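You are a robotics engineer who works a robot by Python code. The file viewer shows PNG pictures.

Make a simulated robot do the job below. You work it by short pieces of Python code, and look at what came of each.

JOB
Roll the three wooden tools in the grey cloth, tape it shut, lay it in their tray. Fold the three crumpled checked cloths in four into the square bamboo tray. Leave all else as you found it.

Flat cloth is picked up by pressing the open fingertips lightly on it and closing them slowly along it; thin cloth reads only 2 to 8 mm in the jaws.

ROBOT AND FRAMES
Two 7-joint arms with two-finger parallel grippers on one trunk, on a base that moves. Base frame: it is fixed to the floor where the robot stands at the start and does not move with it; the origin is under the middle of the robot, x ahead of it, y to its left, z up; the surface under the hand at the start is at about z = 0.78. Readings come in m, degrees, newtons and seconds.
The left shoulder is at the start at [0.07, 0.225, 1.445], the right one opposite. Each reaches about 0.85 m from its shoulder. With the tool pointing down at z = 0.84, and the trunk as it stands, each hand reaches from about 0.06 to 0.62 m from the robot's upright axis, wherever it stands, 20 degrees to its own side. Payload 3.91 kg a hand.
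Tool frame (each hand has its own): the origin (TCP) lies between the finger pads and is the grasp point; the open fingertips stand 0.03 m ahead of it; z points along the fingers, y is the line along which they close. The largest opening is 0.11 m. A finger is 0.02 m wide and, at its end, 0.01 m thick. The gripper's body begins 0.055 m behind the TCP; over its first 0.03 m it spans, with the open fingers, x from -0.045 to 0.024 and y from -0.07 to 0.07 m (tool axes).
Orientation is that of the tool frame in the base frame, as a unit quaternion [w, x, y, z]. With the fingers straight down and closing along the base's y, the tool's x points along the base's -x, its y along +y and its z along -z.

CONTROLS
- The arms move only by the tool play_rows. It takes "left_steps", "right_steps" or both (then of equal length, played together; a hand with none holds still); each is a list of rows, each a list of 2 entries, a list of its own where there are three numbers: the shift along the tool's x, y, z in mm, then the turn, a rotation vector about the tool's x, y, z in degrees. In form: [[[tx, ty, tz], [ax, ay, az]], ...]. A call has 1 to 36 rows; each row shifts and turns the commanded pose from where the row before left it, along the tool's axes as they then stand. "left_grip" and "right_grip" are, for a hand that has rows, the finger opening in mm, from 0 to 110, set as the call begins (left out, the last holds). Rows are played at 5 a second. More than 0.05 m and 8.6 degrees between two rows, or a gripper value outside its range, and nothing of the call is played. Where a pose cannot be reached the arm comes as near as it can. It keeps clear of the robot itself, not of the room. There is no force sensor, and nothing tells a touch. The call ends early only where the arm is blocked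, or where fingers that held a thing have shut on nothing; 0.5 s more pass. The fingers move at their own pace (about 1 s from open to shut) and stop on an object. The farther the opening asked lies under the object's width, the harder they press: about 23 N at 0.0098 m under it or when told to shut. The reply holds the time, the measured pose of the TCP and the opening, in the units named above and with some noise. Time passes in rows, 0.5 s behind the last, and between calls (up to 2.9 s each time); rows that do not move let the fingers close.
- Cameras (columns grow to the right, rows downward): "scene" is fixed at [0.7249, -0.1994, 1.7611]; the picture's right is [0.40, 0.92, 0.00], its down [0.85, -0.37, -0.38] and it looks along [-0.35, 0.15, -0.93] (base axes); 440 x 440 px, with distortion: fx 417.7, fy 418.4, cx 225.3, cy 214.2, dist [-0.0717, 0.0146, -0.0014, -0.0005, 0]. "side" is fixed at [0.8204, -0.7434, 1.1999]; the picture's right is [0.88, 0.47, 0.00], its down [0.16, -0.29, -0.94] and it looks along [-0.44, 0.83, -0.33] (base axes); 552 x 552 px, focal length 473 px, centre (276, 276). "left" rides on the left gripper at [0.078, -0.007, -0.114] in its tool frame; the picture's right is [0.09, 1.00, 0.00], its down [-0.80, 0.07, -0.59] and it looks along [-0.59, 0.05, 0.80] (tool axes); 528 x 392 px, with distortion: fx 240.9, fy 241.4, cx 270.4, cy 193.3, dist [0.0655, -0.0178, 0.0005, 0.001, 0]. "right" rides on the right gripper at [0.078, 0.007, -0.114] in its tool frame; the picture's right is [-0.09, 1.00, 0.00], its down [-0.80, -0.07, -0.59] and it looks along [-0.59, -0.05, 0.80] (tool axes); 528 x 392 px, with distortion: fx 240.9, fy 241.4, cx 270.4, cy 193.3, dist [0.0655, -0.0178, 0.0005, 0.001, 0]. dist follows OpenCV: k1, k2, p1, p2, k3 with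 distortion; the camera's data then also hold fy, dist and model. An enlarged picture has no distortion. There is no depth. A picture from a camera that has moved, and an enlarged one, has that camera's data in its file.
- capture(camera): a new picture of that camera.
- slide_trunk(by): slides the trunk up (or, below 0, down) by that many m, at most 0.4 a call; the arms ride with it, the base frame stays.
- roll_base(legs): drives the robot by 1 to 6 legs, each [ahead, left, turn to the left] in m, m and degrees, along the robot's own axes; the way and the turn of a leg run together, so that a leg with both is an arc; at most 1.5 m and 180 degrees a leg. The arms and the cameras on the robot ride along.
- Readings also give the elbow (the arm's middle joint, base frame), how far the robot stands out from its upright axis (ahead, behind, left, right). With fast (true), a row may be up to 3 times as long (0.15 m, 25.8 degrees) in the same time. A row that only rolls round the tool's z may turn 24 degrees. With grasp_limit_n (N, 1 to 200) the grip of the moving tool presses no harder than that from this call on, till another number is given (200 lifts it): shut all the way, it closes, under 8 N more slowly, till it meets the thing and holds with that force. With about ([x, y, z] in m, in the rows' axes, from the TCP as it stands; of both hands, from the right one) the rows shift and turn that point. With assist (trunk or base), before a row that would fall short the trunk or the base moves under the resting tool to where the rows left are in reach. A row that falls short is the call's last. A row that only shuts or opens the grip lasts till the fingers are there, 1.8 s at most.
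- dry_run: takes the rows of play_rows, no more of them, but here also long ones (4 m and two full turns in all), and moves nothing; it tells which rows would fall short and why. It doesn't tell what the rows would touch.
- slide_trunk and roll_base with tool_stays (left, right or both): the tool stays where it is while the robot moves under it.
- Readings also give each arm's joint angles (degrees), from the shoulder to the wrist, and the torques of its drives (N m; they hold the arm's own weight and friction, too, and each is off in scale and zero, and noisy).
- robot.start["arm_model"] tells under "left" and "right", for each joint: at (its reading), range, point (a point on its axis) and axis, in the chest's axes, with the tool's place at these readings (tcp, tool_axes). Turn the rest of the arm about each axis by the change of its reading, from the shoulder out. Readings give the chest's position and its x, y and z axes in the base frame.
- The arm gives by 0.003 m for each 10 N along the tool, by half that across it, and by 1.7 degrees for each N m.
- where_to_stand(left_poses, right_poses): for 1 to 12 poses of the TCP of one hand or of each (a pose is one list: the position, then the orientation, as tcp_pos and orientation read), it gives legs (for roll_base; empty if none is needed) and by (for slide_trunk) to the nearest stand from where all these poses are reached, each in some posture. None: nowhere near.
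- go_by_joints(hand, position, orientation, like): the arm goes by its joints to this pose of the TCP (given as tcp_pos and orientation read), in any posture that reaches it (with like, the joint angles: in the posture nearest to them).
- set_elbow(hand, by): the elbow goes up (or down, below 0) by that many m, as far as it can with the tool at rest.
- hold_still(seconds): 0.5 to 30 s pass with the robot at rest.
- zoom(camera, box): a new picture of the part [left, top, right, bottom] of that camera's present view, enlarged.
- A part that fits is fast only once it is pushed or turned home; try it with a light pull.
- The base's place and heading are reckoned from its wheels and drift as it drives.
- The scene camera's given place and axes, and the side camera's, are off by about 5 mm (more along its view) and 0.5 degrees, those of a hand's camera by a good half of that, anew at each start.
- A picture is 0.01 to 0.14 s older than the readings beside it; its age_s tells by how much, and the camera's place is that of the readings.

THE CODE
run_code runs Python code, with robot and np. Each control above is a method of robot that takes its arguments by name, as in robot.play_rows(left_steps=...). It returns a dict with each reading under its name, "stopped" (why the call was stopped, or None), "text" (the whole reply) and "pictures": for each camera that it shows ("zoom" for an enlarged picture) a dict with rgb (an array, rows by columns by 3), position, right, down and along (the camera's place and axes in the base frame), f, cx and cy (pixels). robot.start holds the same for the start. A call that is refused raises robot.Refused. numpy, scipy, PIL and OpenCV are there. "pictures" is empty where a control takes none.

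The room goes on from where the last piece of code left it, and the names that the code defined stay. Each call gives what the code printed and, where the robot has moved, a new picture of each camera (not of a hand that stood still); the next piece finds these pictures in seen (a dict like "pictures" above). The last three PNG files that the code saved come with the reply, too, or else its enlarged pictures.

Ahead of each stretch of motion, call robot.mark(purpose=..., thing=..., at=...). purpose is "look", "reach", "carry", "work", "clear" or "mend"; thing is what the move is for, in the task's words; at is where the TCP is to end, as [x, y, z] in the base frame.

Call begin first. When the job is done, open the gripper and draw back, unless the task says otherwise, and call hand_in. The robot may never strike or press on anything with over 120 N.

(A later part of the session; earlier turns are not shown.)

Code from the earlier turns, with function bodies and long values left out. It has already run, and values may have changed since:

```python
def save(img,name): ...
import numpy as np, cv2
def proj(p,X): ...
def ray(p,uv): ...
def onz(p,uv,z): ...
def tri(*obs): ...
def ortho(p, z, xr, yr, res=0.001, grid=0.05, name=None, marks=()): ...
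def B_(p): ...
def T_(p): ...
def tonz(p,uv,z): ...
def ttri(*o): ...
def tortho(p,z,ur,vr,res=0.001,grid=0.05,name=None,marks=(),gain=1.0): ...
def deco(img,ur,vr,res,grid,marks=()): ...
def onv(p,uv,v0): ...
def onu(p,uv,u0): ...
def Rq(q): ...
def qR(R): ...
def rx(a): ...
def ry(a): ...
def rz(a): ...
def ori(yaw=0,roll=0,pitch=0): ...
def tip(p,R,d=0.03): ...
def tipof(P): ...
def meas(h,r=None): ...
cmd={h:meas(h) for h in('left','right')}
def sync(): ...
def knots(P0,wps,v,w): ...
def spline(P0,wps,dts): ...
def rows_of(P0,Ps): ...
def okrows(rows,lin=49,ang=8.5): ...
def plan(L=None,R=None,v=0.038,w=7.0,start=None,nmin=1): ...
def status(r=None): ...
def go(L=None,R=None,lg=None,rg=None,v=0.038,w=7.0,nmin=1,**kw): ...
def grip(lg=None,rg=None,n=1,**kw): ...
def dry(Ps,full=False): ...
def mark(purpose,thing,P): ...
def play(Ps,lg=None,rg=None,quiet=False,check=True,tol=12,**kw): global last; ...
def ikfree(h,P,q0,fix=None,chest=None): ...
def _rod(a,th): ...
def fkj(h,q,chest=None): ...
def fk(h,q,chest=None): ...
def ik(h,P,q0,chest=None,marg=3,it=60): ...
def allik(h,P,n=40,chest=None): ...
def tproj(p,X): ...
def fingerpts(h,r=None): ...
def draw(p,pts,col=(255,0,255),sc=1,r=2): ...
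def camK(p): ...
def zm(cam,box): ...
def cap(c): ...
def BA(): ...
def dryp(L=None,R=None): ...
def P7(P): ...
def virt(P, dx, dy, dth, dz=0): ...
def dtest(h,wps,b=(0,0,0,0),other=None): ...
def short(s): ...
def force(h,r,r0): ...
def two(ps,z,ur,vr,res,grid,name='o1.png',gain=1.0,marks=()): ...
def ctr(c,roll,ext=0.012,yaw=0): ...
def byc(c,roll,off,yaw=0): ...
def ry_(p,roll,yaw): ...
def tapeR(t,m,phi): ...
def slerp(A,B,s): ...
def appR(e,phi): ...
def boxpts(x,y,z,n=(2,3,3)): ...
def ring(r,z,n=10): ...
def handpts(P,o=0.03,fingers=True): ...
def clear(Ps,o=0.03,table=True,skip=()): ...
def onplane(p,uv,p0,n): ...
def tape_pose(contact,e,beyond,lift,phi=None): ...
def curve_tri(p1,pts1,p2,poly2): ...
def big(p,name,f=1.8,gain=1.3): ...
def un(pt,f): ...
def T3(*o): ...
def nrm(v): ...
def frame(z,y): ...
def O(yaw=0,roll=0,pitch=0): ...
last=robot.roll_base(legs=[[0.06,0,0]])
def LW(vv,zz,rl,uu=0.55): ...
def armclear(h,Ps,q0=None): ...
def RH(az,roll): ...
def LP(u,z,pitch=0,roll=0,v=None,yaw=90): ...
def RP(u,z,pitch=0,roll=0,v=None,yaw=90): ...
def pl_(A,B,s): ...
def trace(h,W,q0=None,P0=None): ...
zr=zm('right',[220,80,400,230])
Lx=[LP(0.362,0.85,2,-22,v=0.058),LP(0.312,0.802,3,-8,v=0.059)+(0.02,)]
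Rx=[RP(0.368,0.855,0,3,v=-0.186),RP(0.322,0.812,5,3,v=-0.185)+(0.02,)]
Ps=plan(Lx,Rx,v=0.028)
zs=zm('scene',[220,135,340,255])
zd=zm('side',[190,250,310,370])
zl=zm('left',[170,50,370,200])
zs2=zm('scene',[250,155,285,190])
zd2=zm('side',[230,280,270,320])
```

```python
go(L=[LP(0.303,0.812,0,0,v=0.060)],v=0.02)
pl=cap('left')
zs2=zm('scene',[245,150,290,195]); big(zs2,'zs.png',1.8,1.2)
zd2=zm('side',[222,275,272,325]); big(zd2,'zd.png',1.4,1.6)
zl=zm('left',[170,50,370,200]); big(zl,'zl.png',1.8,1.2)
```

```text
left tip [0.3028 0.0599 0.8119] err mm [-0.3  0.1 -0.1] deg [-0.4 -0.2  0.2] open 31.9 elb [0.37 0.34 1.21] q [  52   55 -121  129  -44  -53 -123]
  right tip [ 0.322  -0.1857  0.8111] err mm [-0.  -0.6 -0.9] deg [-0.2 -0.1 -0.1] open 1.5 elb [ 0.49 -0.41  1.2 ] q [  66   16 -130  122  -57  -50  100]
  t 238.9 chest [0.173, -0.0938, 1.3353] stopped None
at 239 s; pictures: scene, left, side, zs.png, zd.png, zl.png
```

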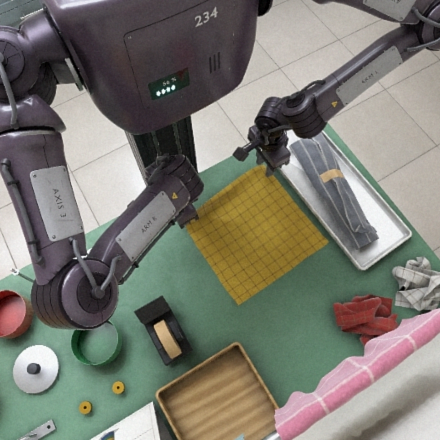

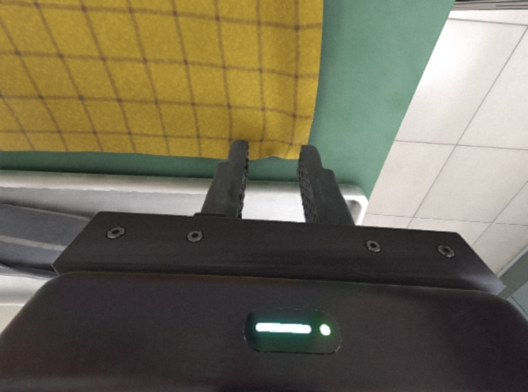

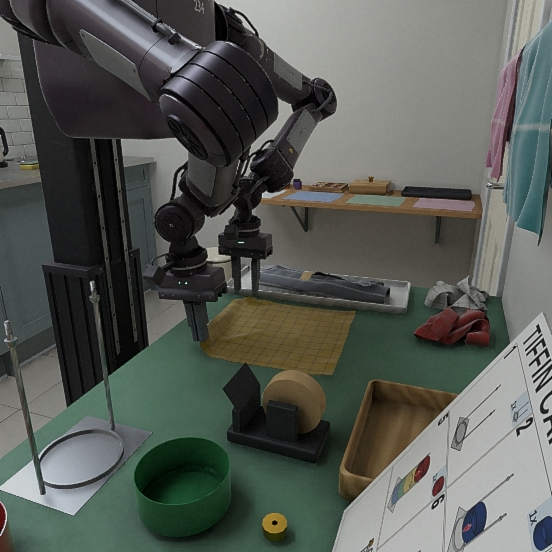

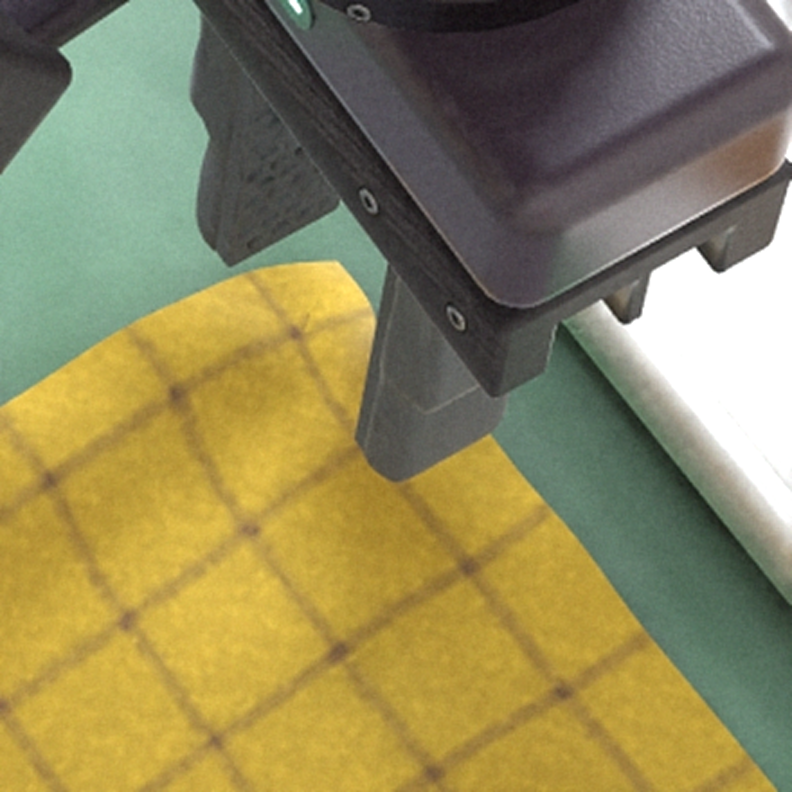

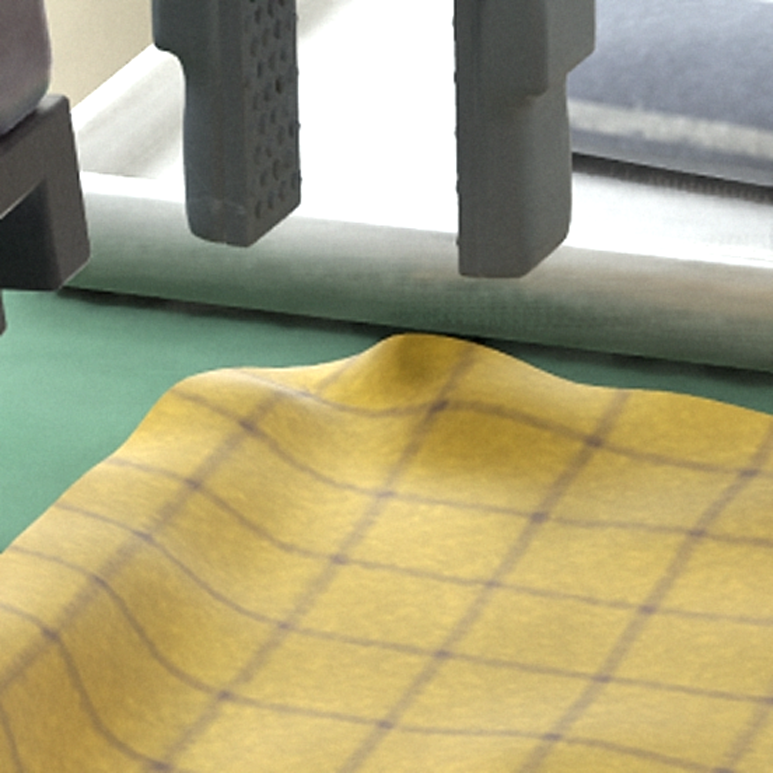

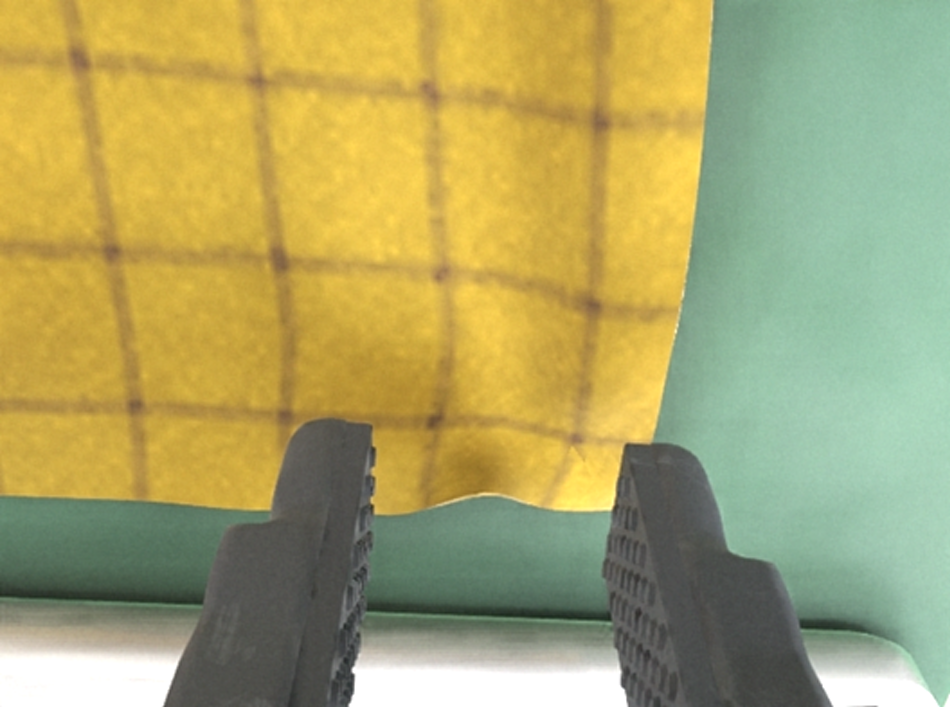

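```python
for a,b in [((297,332),(578,438)),((250,272),(655,441)),((130,325),(680,312)),((177,394),(592,304)),((250,529),(442,274))]:
    print(T3((zs2,a,1.8),(zl,b,1.8)))
print(tonz(zs2,un((340,263),1.8),0.787),tonz(zs2,un((340,263),1.8),0.792))
```

```text
(array([0.2888, 0.0619, 0.784 ]), [0.3, 0.3])
(array([0.2767, 0.0612, 0.7843]), [0.2, 0.2])
(array([0.2781, 0.0383, 0.7915]), [0.2, 0.2])
(array([0.2902, 0.0392, 0.7883]), [0.3, 0.3])
(array([0.3119, 0.039 , 0.7809]), [0.6, 0.6])
[0.2837 0.0724 0.787 ] [0.2858 0.0705 0.792 ]
at 239 s; pictures: none, as the robot has not moved
```

```python
P=LP(0.295,0.7798,0,0,v=0.062)
mark('mend','yellow checked cloth',P)
r0=last
go(L=[LP(0.296,0.795,0,0,v=0.062),P+(0.008,)],v=0.015,lg=27,quiet=True)
print(force('left',last,r0), last['left_opening'], tipof(meas('left')))
grip(lg=0,grasp_limit_n=15)
pl=cap('left')
zs2=zm('scene',[245,150,290,195]); big(zs2,'zs.png',1.8,1.2)
zd2=zm('side',[222,275,272,325]); big(zd2,'zd.png',1.4,1.6)
zl=zm('left',[170,50,370,200]); big(zl,'zl.png',1.8,1.2)
```

```text
[ 0.8 -1.   2.3] 0.0266 [0.2946 0.0615 0.7813]
  left tip [0.2948 0.0609 0.7813] err mm [-0.3 -0.9  1.5] deg [-0.3 -0.2 -0.1] open 1.5 elb [0.37 0.34 1.2 ] q [  50   53 -124  124  -35  -53 -130]
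  right tip [ 0.3221 -0.1859  0.8111] err mm [ 0.1 -0.7 -0.9] deg [-0.2 -0.1 -0.1] open 1.5 elb [ 0.49 -0.41  1.2 ] q [  66   16 -130  122  -57  -50  100]
  t 241.8 chest [0.1731, -0.0941, 1.3353] stopped None
at 242 s; pictures: scene, left, side, zs.png, zd.png, zl.png
```

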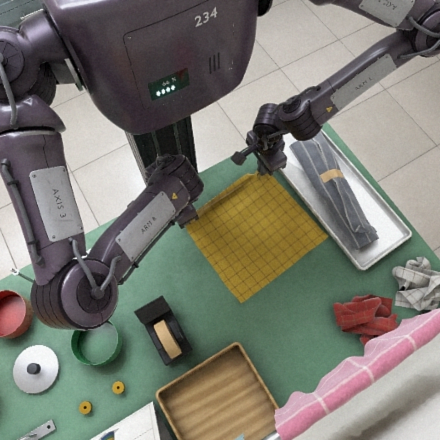

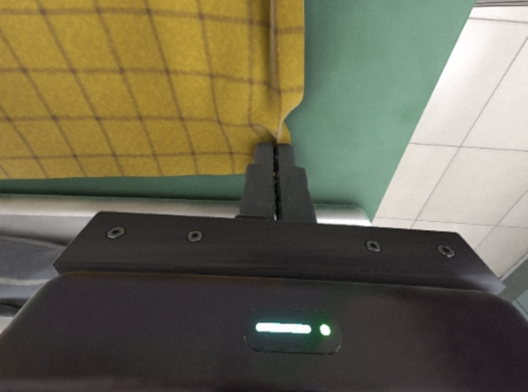

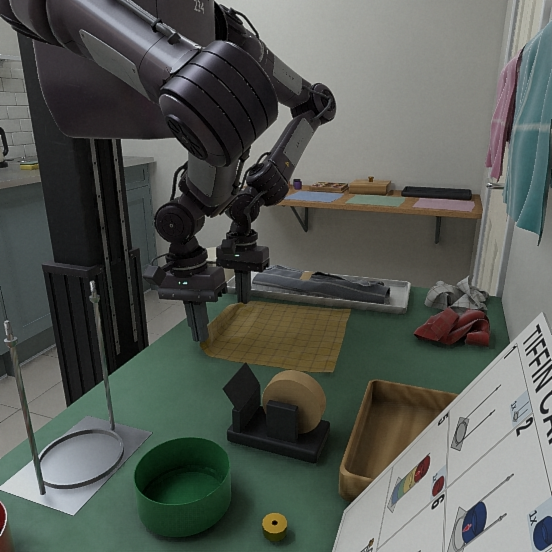

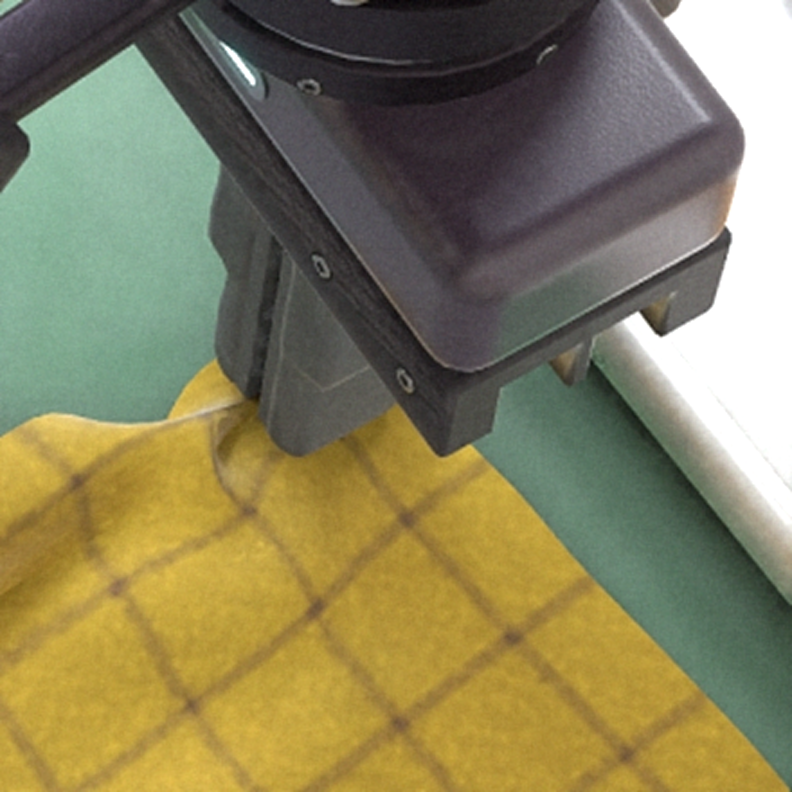

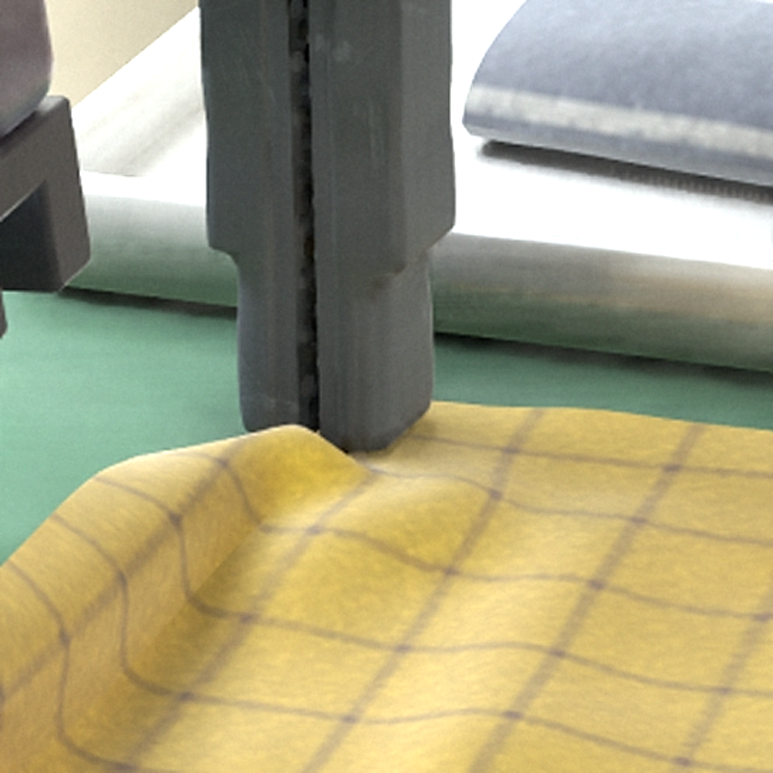

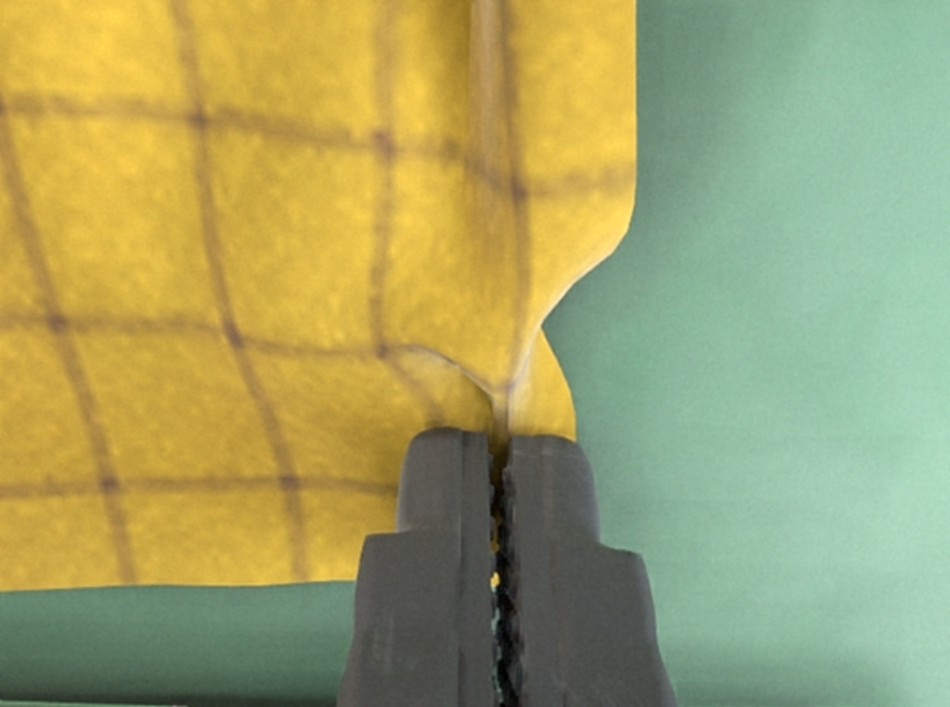

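```python
zs=zm('scene',[170,130,350,310]); big(zs,'zs.png',1.8,1.1)
two([zs],0.783,(0.26,0.60),(-0.23,0.11),0.0004,0.02,'o1.png')
```

```text
at 242 s; pictures: zs.png, o1.png
```

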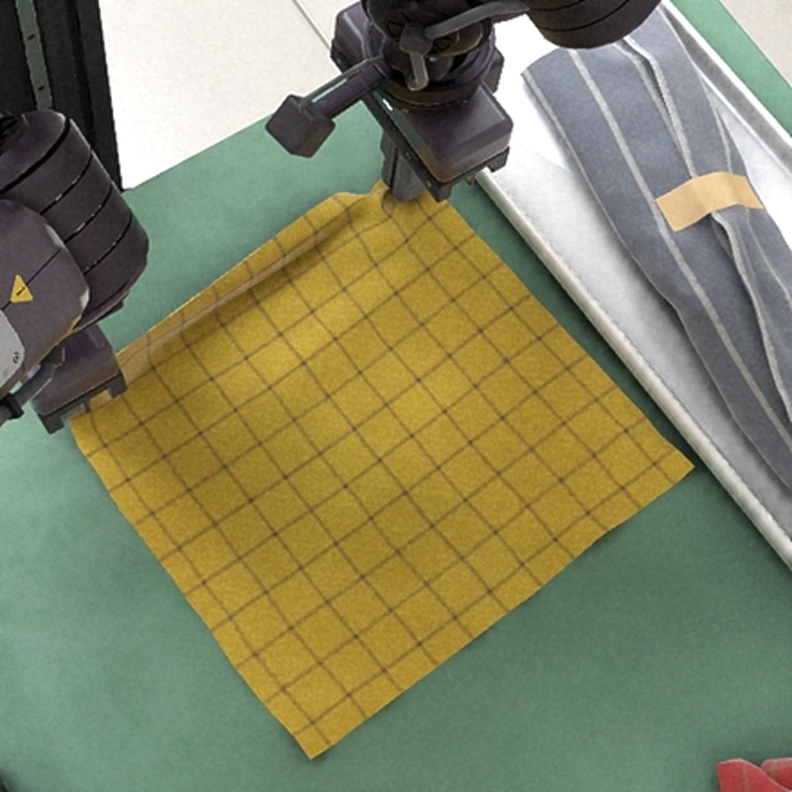

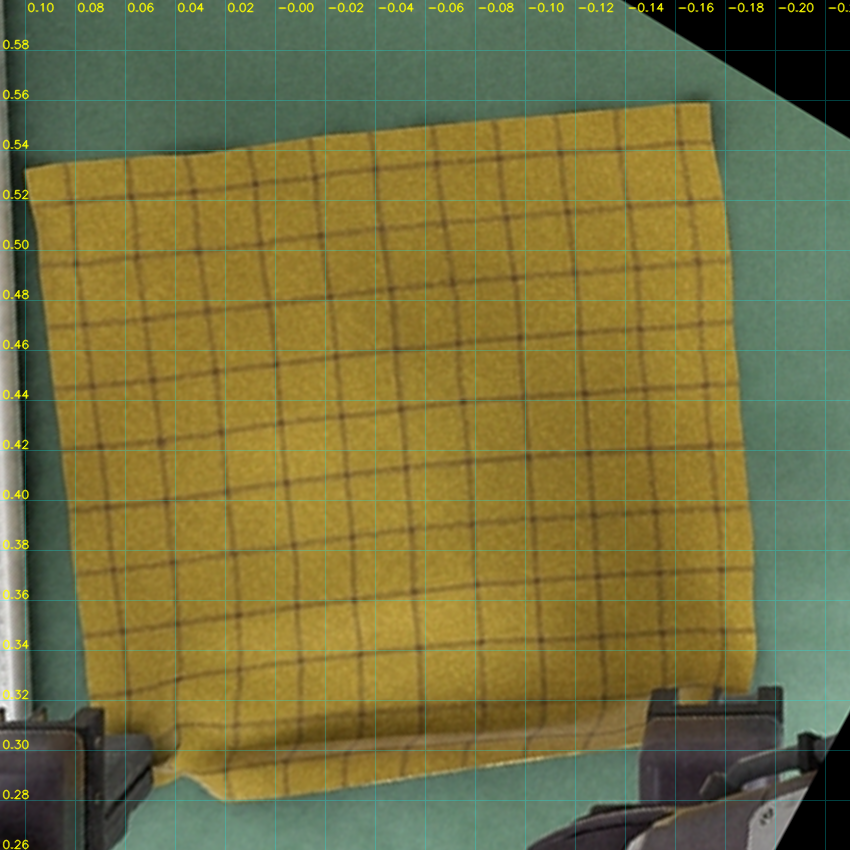

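```python
def OY(a,pitch,roll=0,yaw=90): return rz(a)@O(yaw,roll,pitch)
Lx=[tip((0.33,0.065,0.842),OY(2,3)),tip((0.395,0.072,0.881),OY(5.5,-6)),tip((0.455,0.078,0.848),OY(5.5,-18)),tip((0.503,0.0815,0.798),OY(5.5,-28))+(0.02,)]
Rx=[tip((0.355,-0.184,0.853),OY(2,3,2)),tip((0.423,-0.177,0.887),OY(5.5,-6,1)),tip((0.487,-0.171,0.85),OY(5.5,-19)),tip((0.537,-0.168,0.798),OY(5.5,-30))+(0.02,)]
Ps=plan(Lx,Rx,v=0.028); clear(Ps,0.002)
print(np.round([np.linalg.norm(tipof(a)-tipof(b)) for a,b in zip(Ps['left'],Ps['right'])],3))
mark('work','yellow checked cloth',Rx[-1])
play(Ps,lg=0,rg=0,grasp_limit_n=25)
pl=cap('left'); pr=cap('right'); ps=cap('scene'); pd=cap('side')
zs=zm('scene',[180,150,350,320]); big(zs,'zs.png',1.8,1.1)
zl=zm('left',[200,20,410,200]); big(zl,'zl.png',1.6,1.2)
zr=zm('right',[220,80,400,230]); big(zr,'zr.png',1.6,1.1)
```

```text
clear mm {'left': {'wtray': 5, 'roll': 16, 'bodyz': 60}, 'right': {'bodyz': 57}}
[0.25  0.25  0.25  0.251 0.251 0.251 0.251 0.251 0.251 0.251 0.251 0.252 0.252 0.252]
PROBLEM time_s: 243.0
left_tcp_pos: [0.3131, 0.1084, 0.8674]
left_orientation: [-0.021, 0.764, -0.645, 0.019]
left_opening: 0.0
left_joint angles: [55.0, 57.8, -117.4, 133.5, -50.8, -54.0, -117.4]
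left_joint torques: [6.69, 4.3, 2.71, 5.51, 0.0, 0.0, -0.13]
left_elbow: [0.313, 0.398, 1.228]
right_tcp_pos: [0.3722, -0.1366, 0.8796]
right_orientation: [-0.033, 0.763, -0.645, 0.005]
right_opening: 0.0015
right_joint angles: [71.9, 18.7, -124.1, 125.8, -64.3, -40.6, 101.5]
right_joint torques: [9.86, -0.92, 4.84, 3.84, -0.16, 0.0, -0.06]
right_elbow: [0.55, -0.352, 1.235]
left joints allow a turn about the tool's z of: [70.0, -360.0]
right joints allow a turn about the tool's z of: [80.0, -290.0]
trunk travel left (down, up): [-0.831, 0.109]
robot x, y, heading: [0.1687, -0.0993, 7.6]
stands out: [0.42, 0.26, 0.54, 0.38]
chest position: [0.1733, -0.0939, 1.3353]
chest axes: [[0.9909, 0.1347, -0.0026], [-0.1347, 0.9909, -0.0007], [0.0025, 0.0011, 1.0]]
stopped in row 4 (left hand): the held thing left the tool; the commanded pose is now the measured one
  left tip [0.3266 0.0649 0.8374] err mm [-192.1  -17.9   42.9] deg [  1.9 -31.2  -3.5] open 0.0 elb [0.36 0.35 1.23] q [  55   58 -117  134  -51  -54 -117]
  right tip [ 0.3519 -0.1847  0.8497] err mm [-201.7  -19.3   55.6] deg [  4.1 -33.1  -4.1] open 1.5 elb [ 0.5  -0.42  1.24] q [  72   19 -124  126  -64  -41  102]
  t 243.0 chest [0.1733, -0.0939, 1.3353] stopped stopped in row 4 (left hand): the held thing left the tool; the commanded pose is now the measured one
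Traceback (most recent call last):
  File "code150", line 7, in <module>
    play(Ps,lg=0,rg=0,grasp_limit_n=25)
    ~~~~^^^^^^^^^^^^^^^^^^^^^^^^^^^^^^^
  File "code11", line 18, in play
    print('PROBLEM',last['text']); status(); sync(); raise RuntimeError('stopped')
                                                     ^^^^^^^^^^^^^^^^^^^^^^^^^^^^^
RuntimeError: stopped
at 243 s; pictures: scene, right, left, side
```

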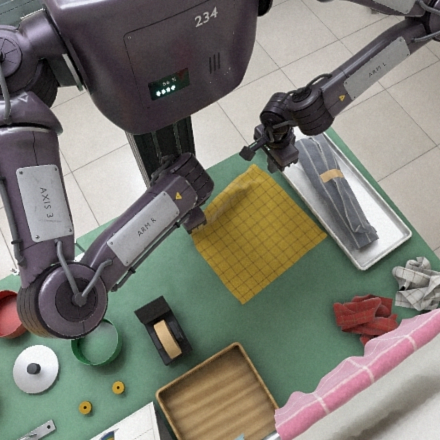

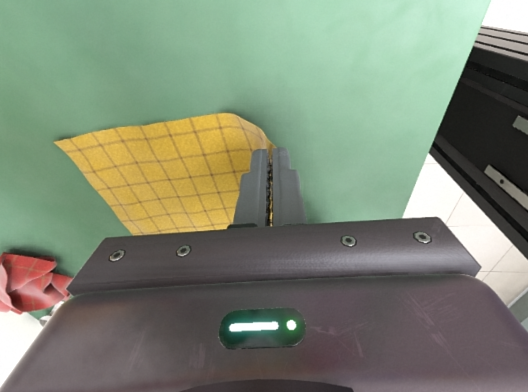

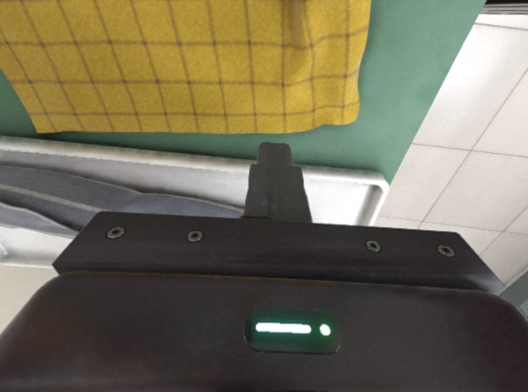

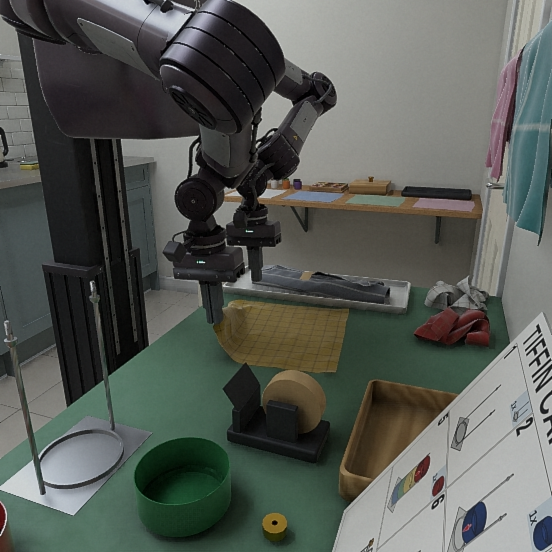

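```python
pl=cap('left')
zs2=zm('scene',[215,150,295,230]); big(zs2,'zs.png',1.8,1.2)
zd2=zm('side',[200,275,290,365]); big(zd2,'zd.png',1.4,1.6)
zl=zm('left',[220,0,420,170]); big(zl,'zl.png',1.8,1.2)
```

```text
at 243 s; pictures: zs.png, zd.png, zl.png
```

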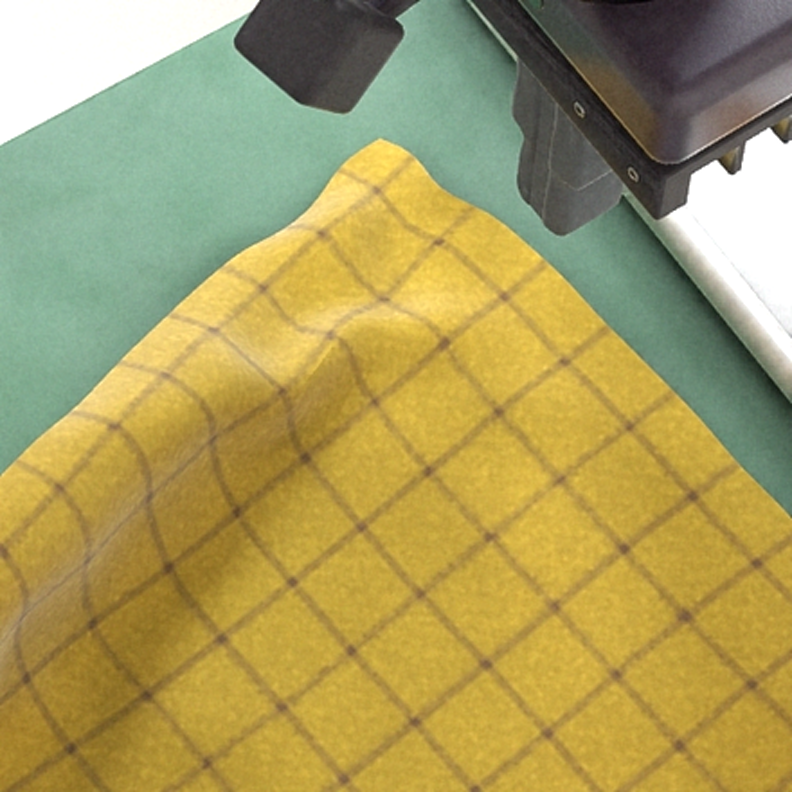

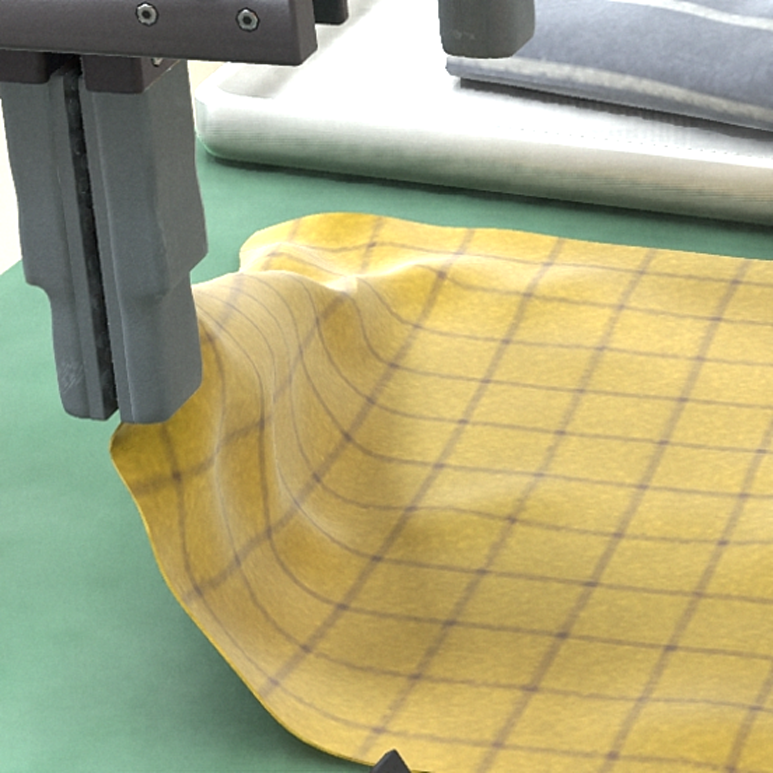

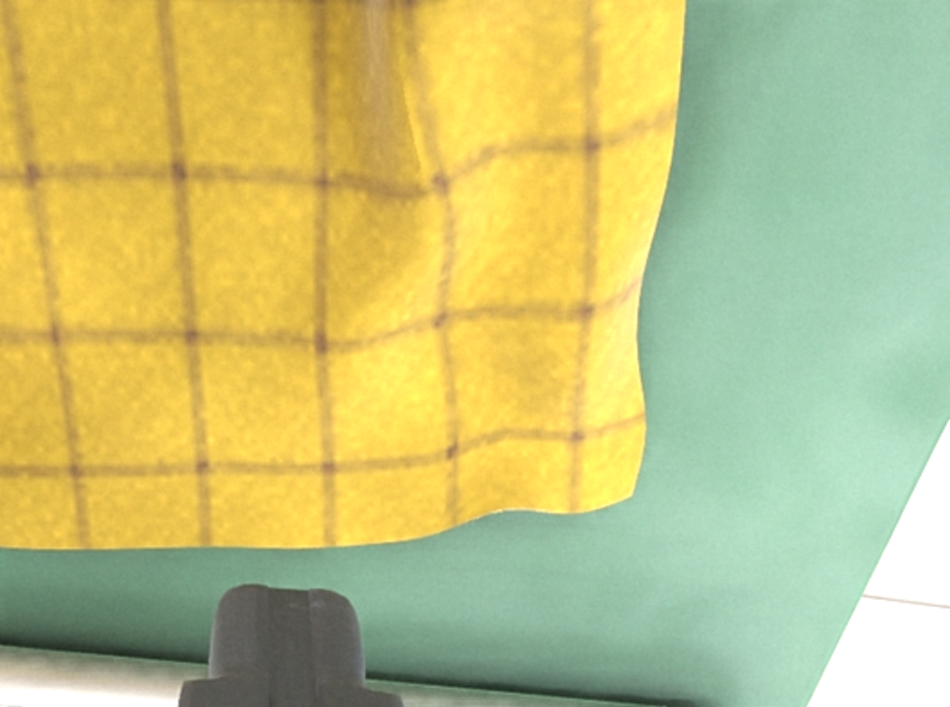

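```python
for a,b in [((380,138),(632,496)),((376,191),(578,437)),((340,172),(646,417)),((322,235),(588,310)),((439,242),(453,452)),((504,297),(329,466)),((384,299),(441,319)),((420,165),(575,512))]:
    print(T3((zs2,a,1.8),(zl,b,1.8)))
print(np.round(tipof(cmd['left']),4),np.round(tipof(cmd['right']),4))
```

```text
(array([0.2632, 0.0524, 0.7801]), [0.4, 0.4])
(array([0.2764, 0.0428, 0.7801]), [0.6, 0.6])
(array([0.2627, 0.0402, 0.7715]), [0.2, 0.2])
(array([0.2824, 0.0211, 0.7859]), [0.2, 0.2])
(array([0.2992, 0.0477, 0.7833]), [0.5, 0.5])
(array([0.3215, 0.0537, 0.7826]), [0.5, 0.5])
(array([0.3062, 0.0258, 0.7839]), [0.5, 0.5])
(array([0.2679, 0.0634, 0.7617]), [0.1, 0.1])
[0.3266 0.0649 0.8374] [ 0.3519 -0.1847  0.8497]
at 243 s; pictures: none, as the robot has not moved
```

```python
zs2=zm('scene',[215,150,295,230]); zl=zm('left',[220,0,420,170])
two([zs2,zl],0.784,(0.24,0.36),(-0.03,0.10),0.00025,0.01,'o1.png')
```

```text
at 243 s; pictures: o1.png
```

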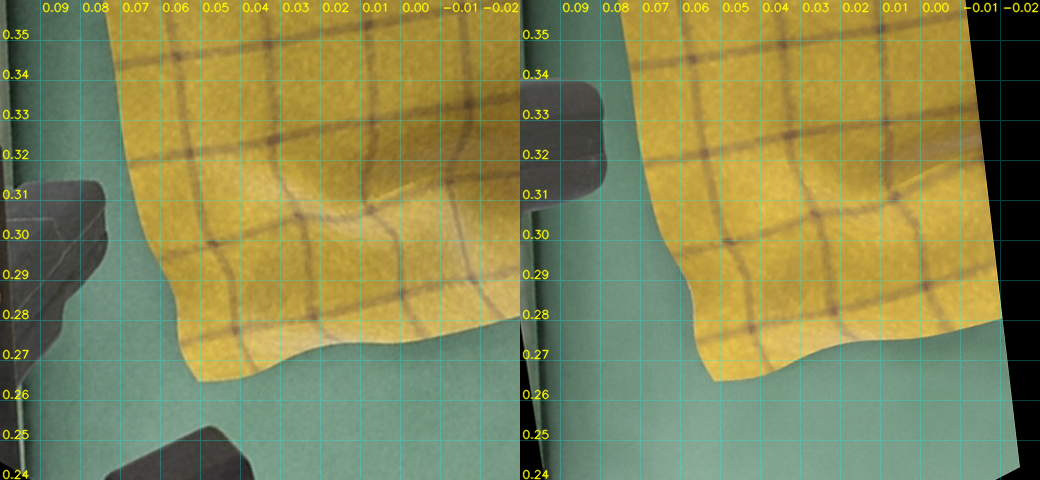

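```python
Rg=OY(10,0)
P=tip((0.2925,0.0445,0.7792),Rg)
mark('mend','yellow checked cloth',P)
r0=last
go(L=[tip((0.296,0.047,0.802),Rg),P+(0.008,)],v=0.015,lg=36,quiet=True)
print(force('left',last,r0), last['left_opening'], tipof(meas('left')))
grip(lg=0,grasp_limit_n=15)
pl=cap('left')
zs2=zm('scene',[235,150,285,200]); big(zs2,'zs.png',1.8,1.2)
zd2=zm('side',[215,280,270,335]); big(zd2,'zd.png',1.4,1.6)
zl=zm('left',[170,50,370,200]); big(zl,'zl.png',1.8,1.2)
```

```text
[ 2.5  3.5 11.1] 0.0361 [0.2925 0.0446 0.7812]
  left tip [0.2913 0.0437 0.7813] err mm [-1.2 -0.7  2.1] deg [-0.2  0.2  0. ] open 2.3 elb [0.37 0.32 1.19] q [  47   50 -120  123  -40  -55 -115]
  right tip [ 0.352  -0.185   0.8501] err mm [ 0.1 -0.2  0.4] deg [0. 0. 0.] open 1.5 elb [ 0.5  -0.42  1.24] q [  72   19 -124  126  -64  -40  102]
  t 247.4 chest [0.1728, -0.0946, 1.3354] stopped None
at 247 s; pictures: scene, left, side, zs.png, zd.png, zl.png
```

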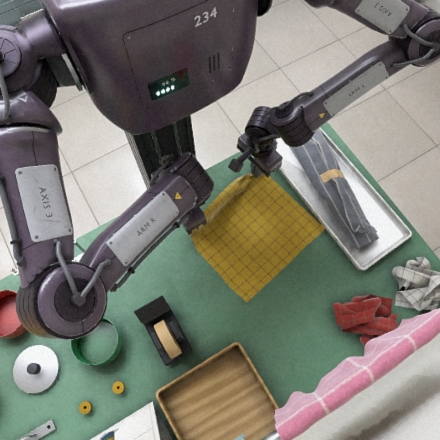

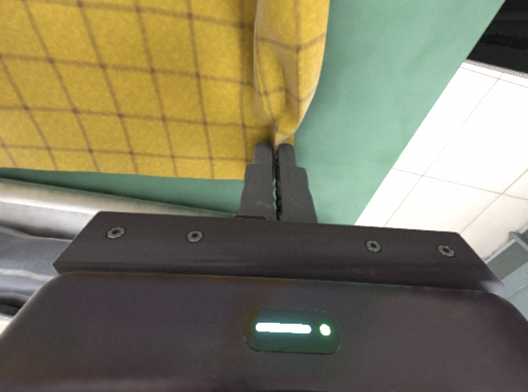

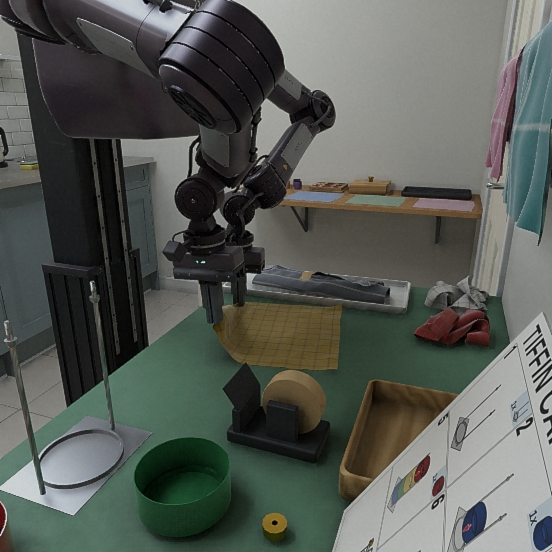

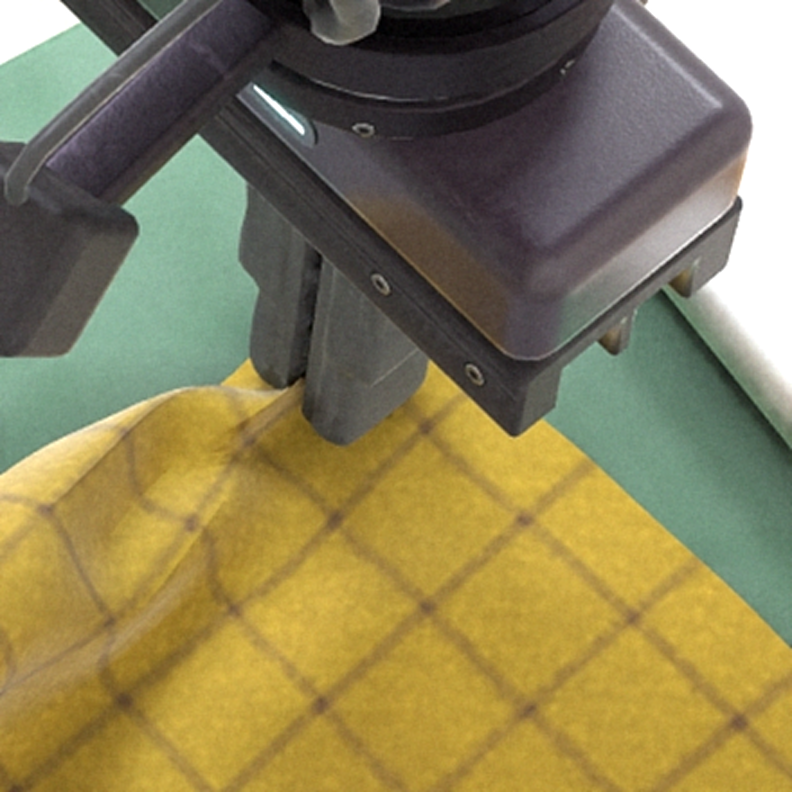

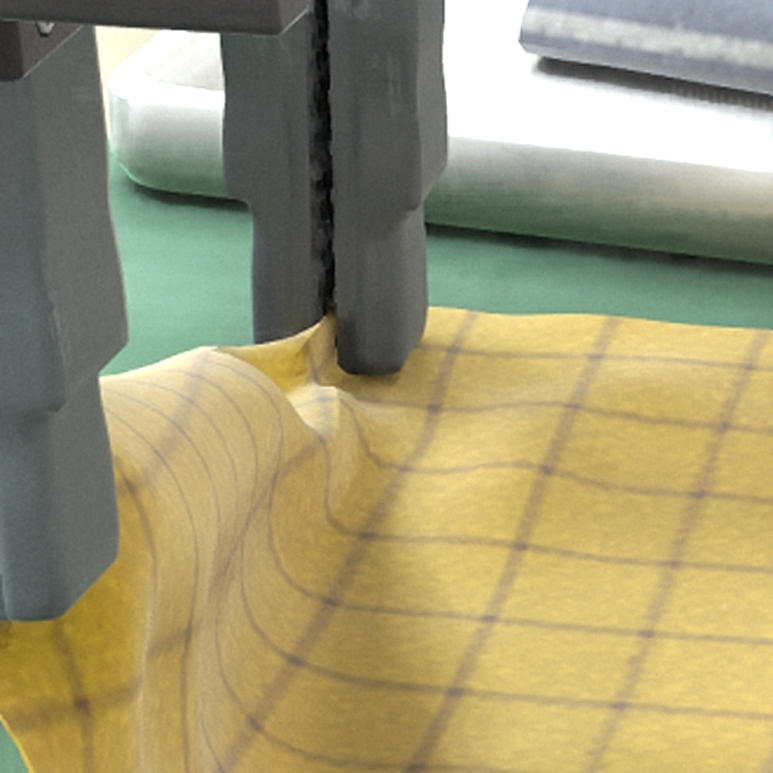

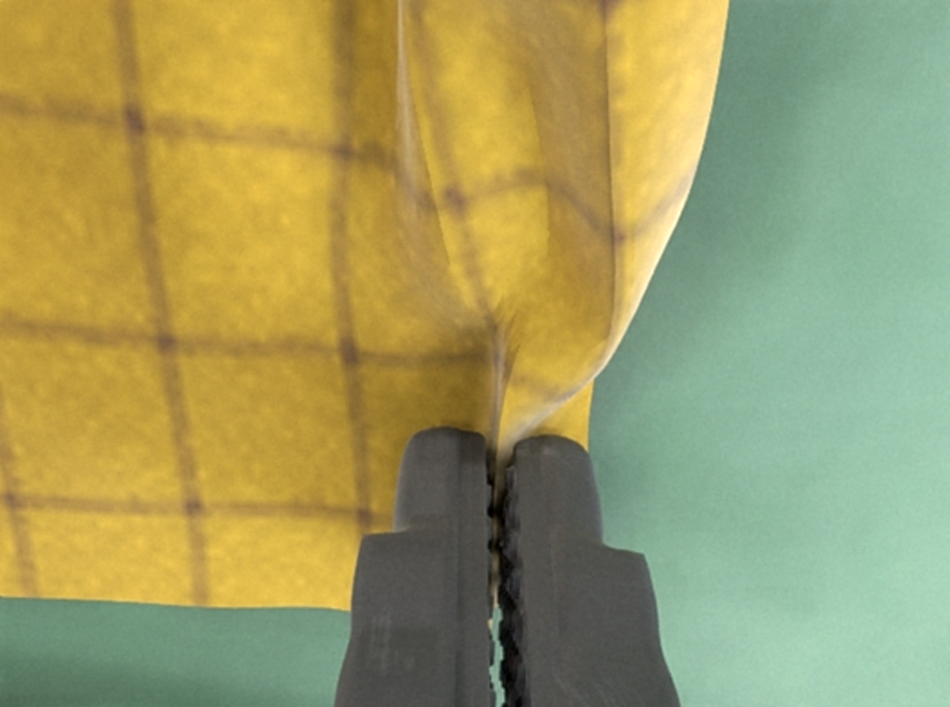

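```python
zs=zm('scene',[170,130,350,310])
two([zs],0.783,(0.26,0.60),(-0.22,0.12),0.0004,0.02,'o1.png')
```

```text
at 247 s; pictures: o1.png
```

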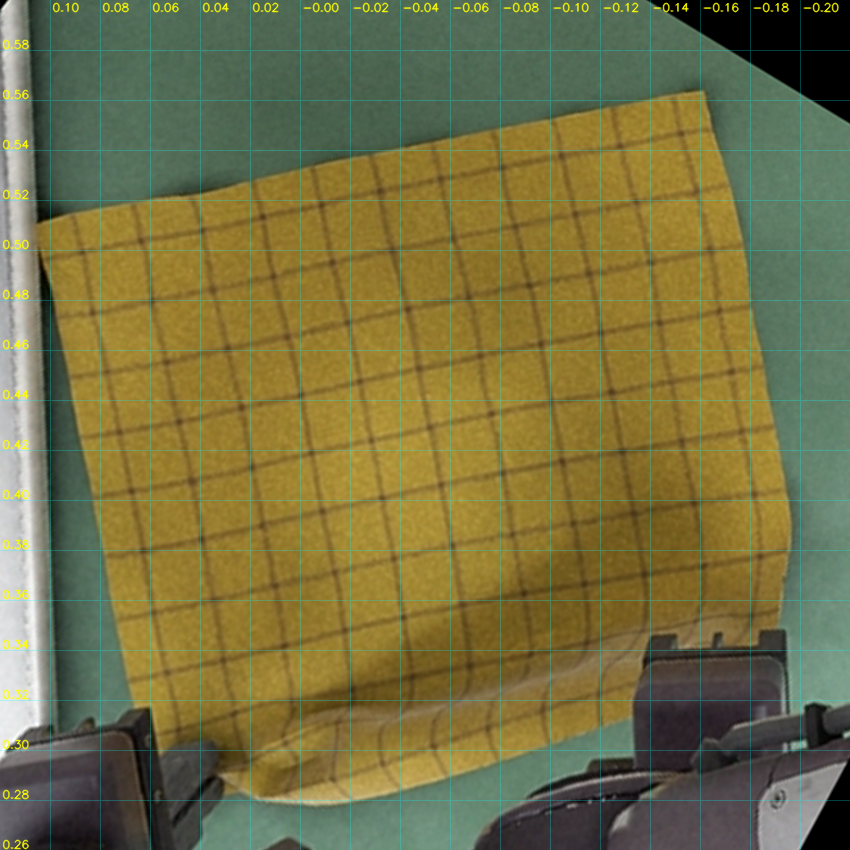

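```python
def foldpath(CL,CR,offL,offR,ptsL,ptsR,pitches,rollsL=None,rollsR=None,yawL=90,yawR=90):
    CL=np.array(CL,float);CR=np.array(CR,float); n=nrm(CL-CR); d=np.array([n[1],-n[0]]); a=np.degrees(np.arctan2(d[1],d[0]))
    FL=CL-0.1375*d-offL*n; FR=CR-0.1375*d+offR*n
    Lx=[tip((*(FL+s*d),0.783+h),OY(a,p,(rollsL or [0]*9)[i],yawL)) for i,((s,h),p) in enumerate(zip(ptsL,pitches))]
    Rx=[tip((*(FR+s*d),0.783+h),OY(a,p,(rollsR or [0]*9)[i],yawR)) for i,((s,h),p) in enumerate(zip(ptsR,pitches))]
    Lx[-1]+=(0.02,);Rx[-1]+=(0.02,)
    return Lx,Rx,a,d,n
Lx,Rx,a,d,n=foldpath((0.511,0.1055),(0.5635,-0.162),0.018,0.0065,[(-0.058,0.05),(0,0.083),(0.052,0.055),(0.0915,0.015)],[(-0.05,0.082),(0,0.104),(0.065,0.067),(0.1165,0.015)],[2,-6,-19,-29])
Ps=plan(Lx,Rx,v=0.025); clear(Ps,0.002)
print(np.round([np.linalg.norm(tipof(a_)-tipof(b_)) for a_,b_ in zip(Ps['left'],Ps['right'])],3))
mark('work','yellow checked cloth',Rx[-1])
play(Ps)
pl=cap('left'); pr=cap('right'); ps=cap('scene'); pd=cap('side')
zs=zm('scene',[180,150,350,320]); big(zs,'zs.png',1.8,1.1)
zl=zm('left',[200,20,410,200]); big(zl,'zl.png',1.6,1.2)
zr=zm('right',[220,80,400,230]); big(zr,'zr.png',1.6,1.1)
```

```text
clear mm {'left': {'wtray': 7, 'roll': 8, 'bodyz': 58}, 'right': {'bodyz': 58}}
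[0.247 0.248 0.25  0.251 0.25  0.249 0.249 0.249 0.249 0.249 0.249 0.249 0.249 0.249]
  left tip [0.4694 0.0797 0.7979] err mm [ 0.1  0.6 -0.1] deg [ 0.2  0.1 -0. ] open 2.3 elb [0.45 0.28 1.23] q [  65   38 -107   84  -71    8 -124]
  right tip [ 0.542  -0.1591  0.7987] err mm [0.2 0.6 0.8] deg [-0.1 -0.3  0. ] open 1.5 elb [ 0.5  -0.29  1.23] q [  71   -6 -125   47  -74   28   44]
  t 251.2 chest [0.1756, -0.0929, 1.3359] stopped None
at 251 s; pictures: scene, right, left, side, zs.png, zl.png, zr.png
```

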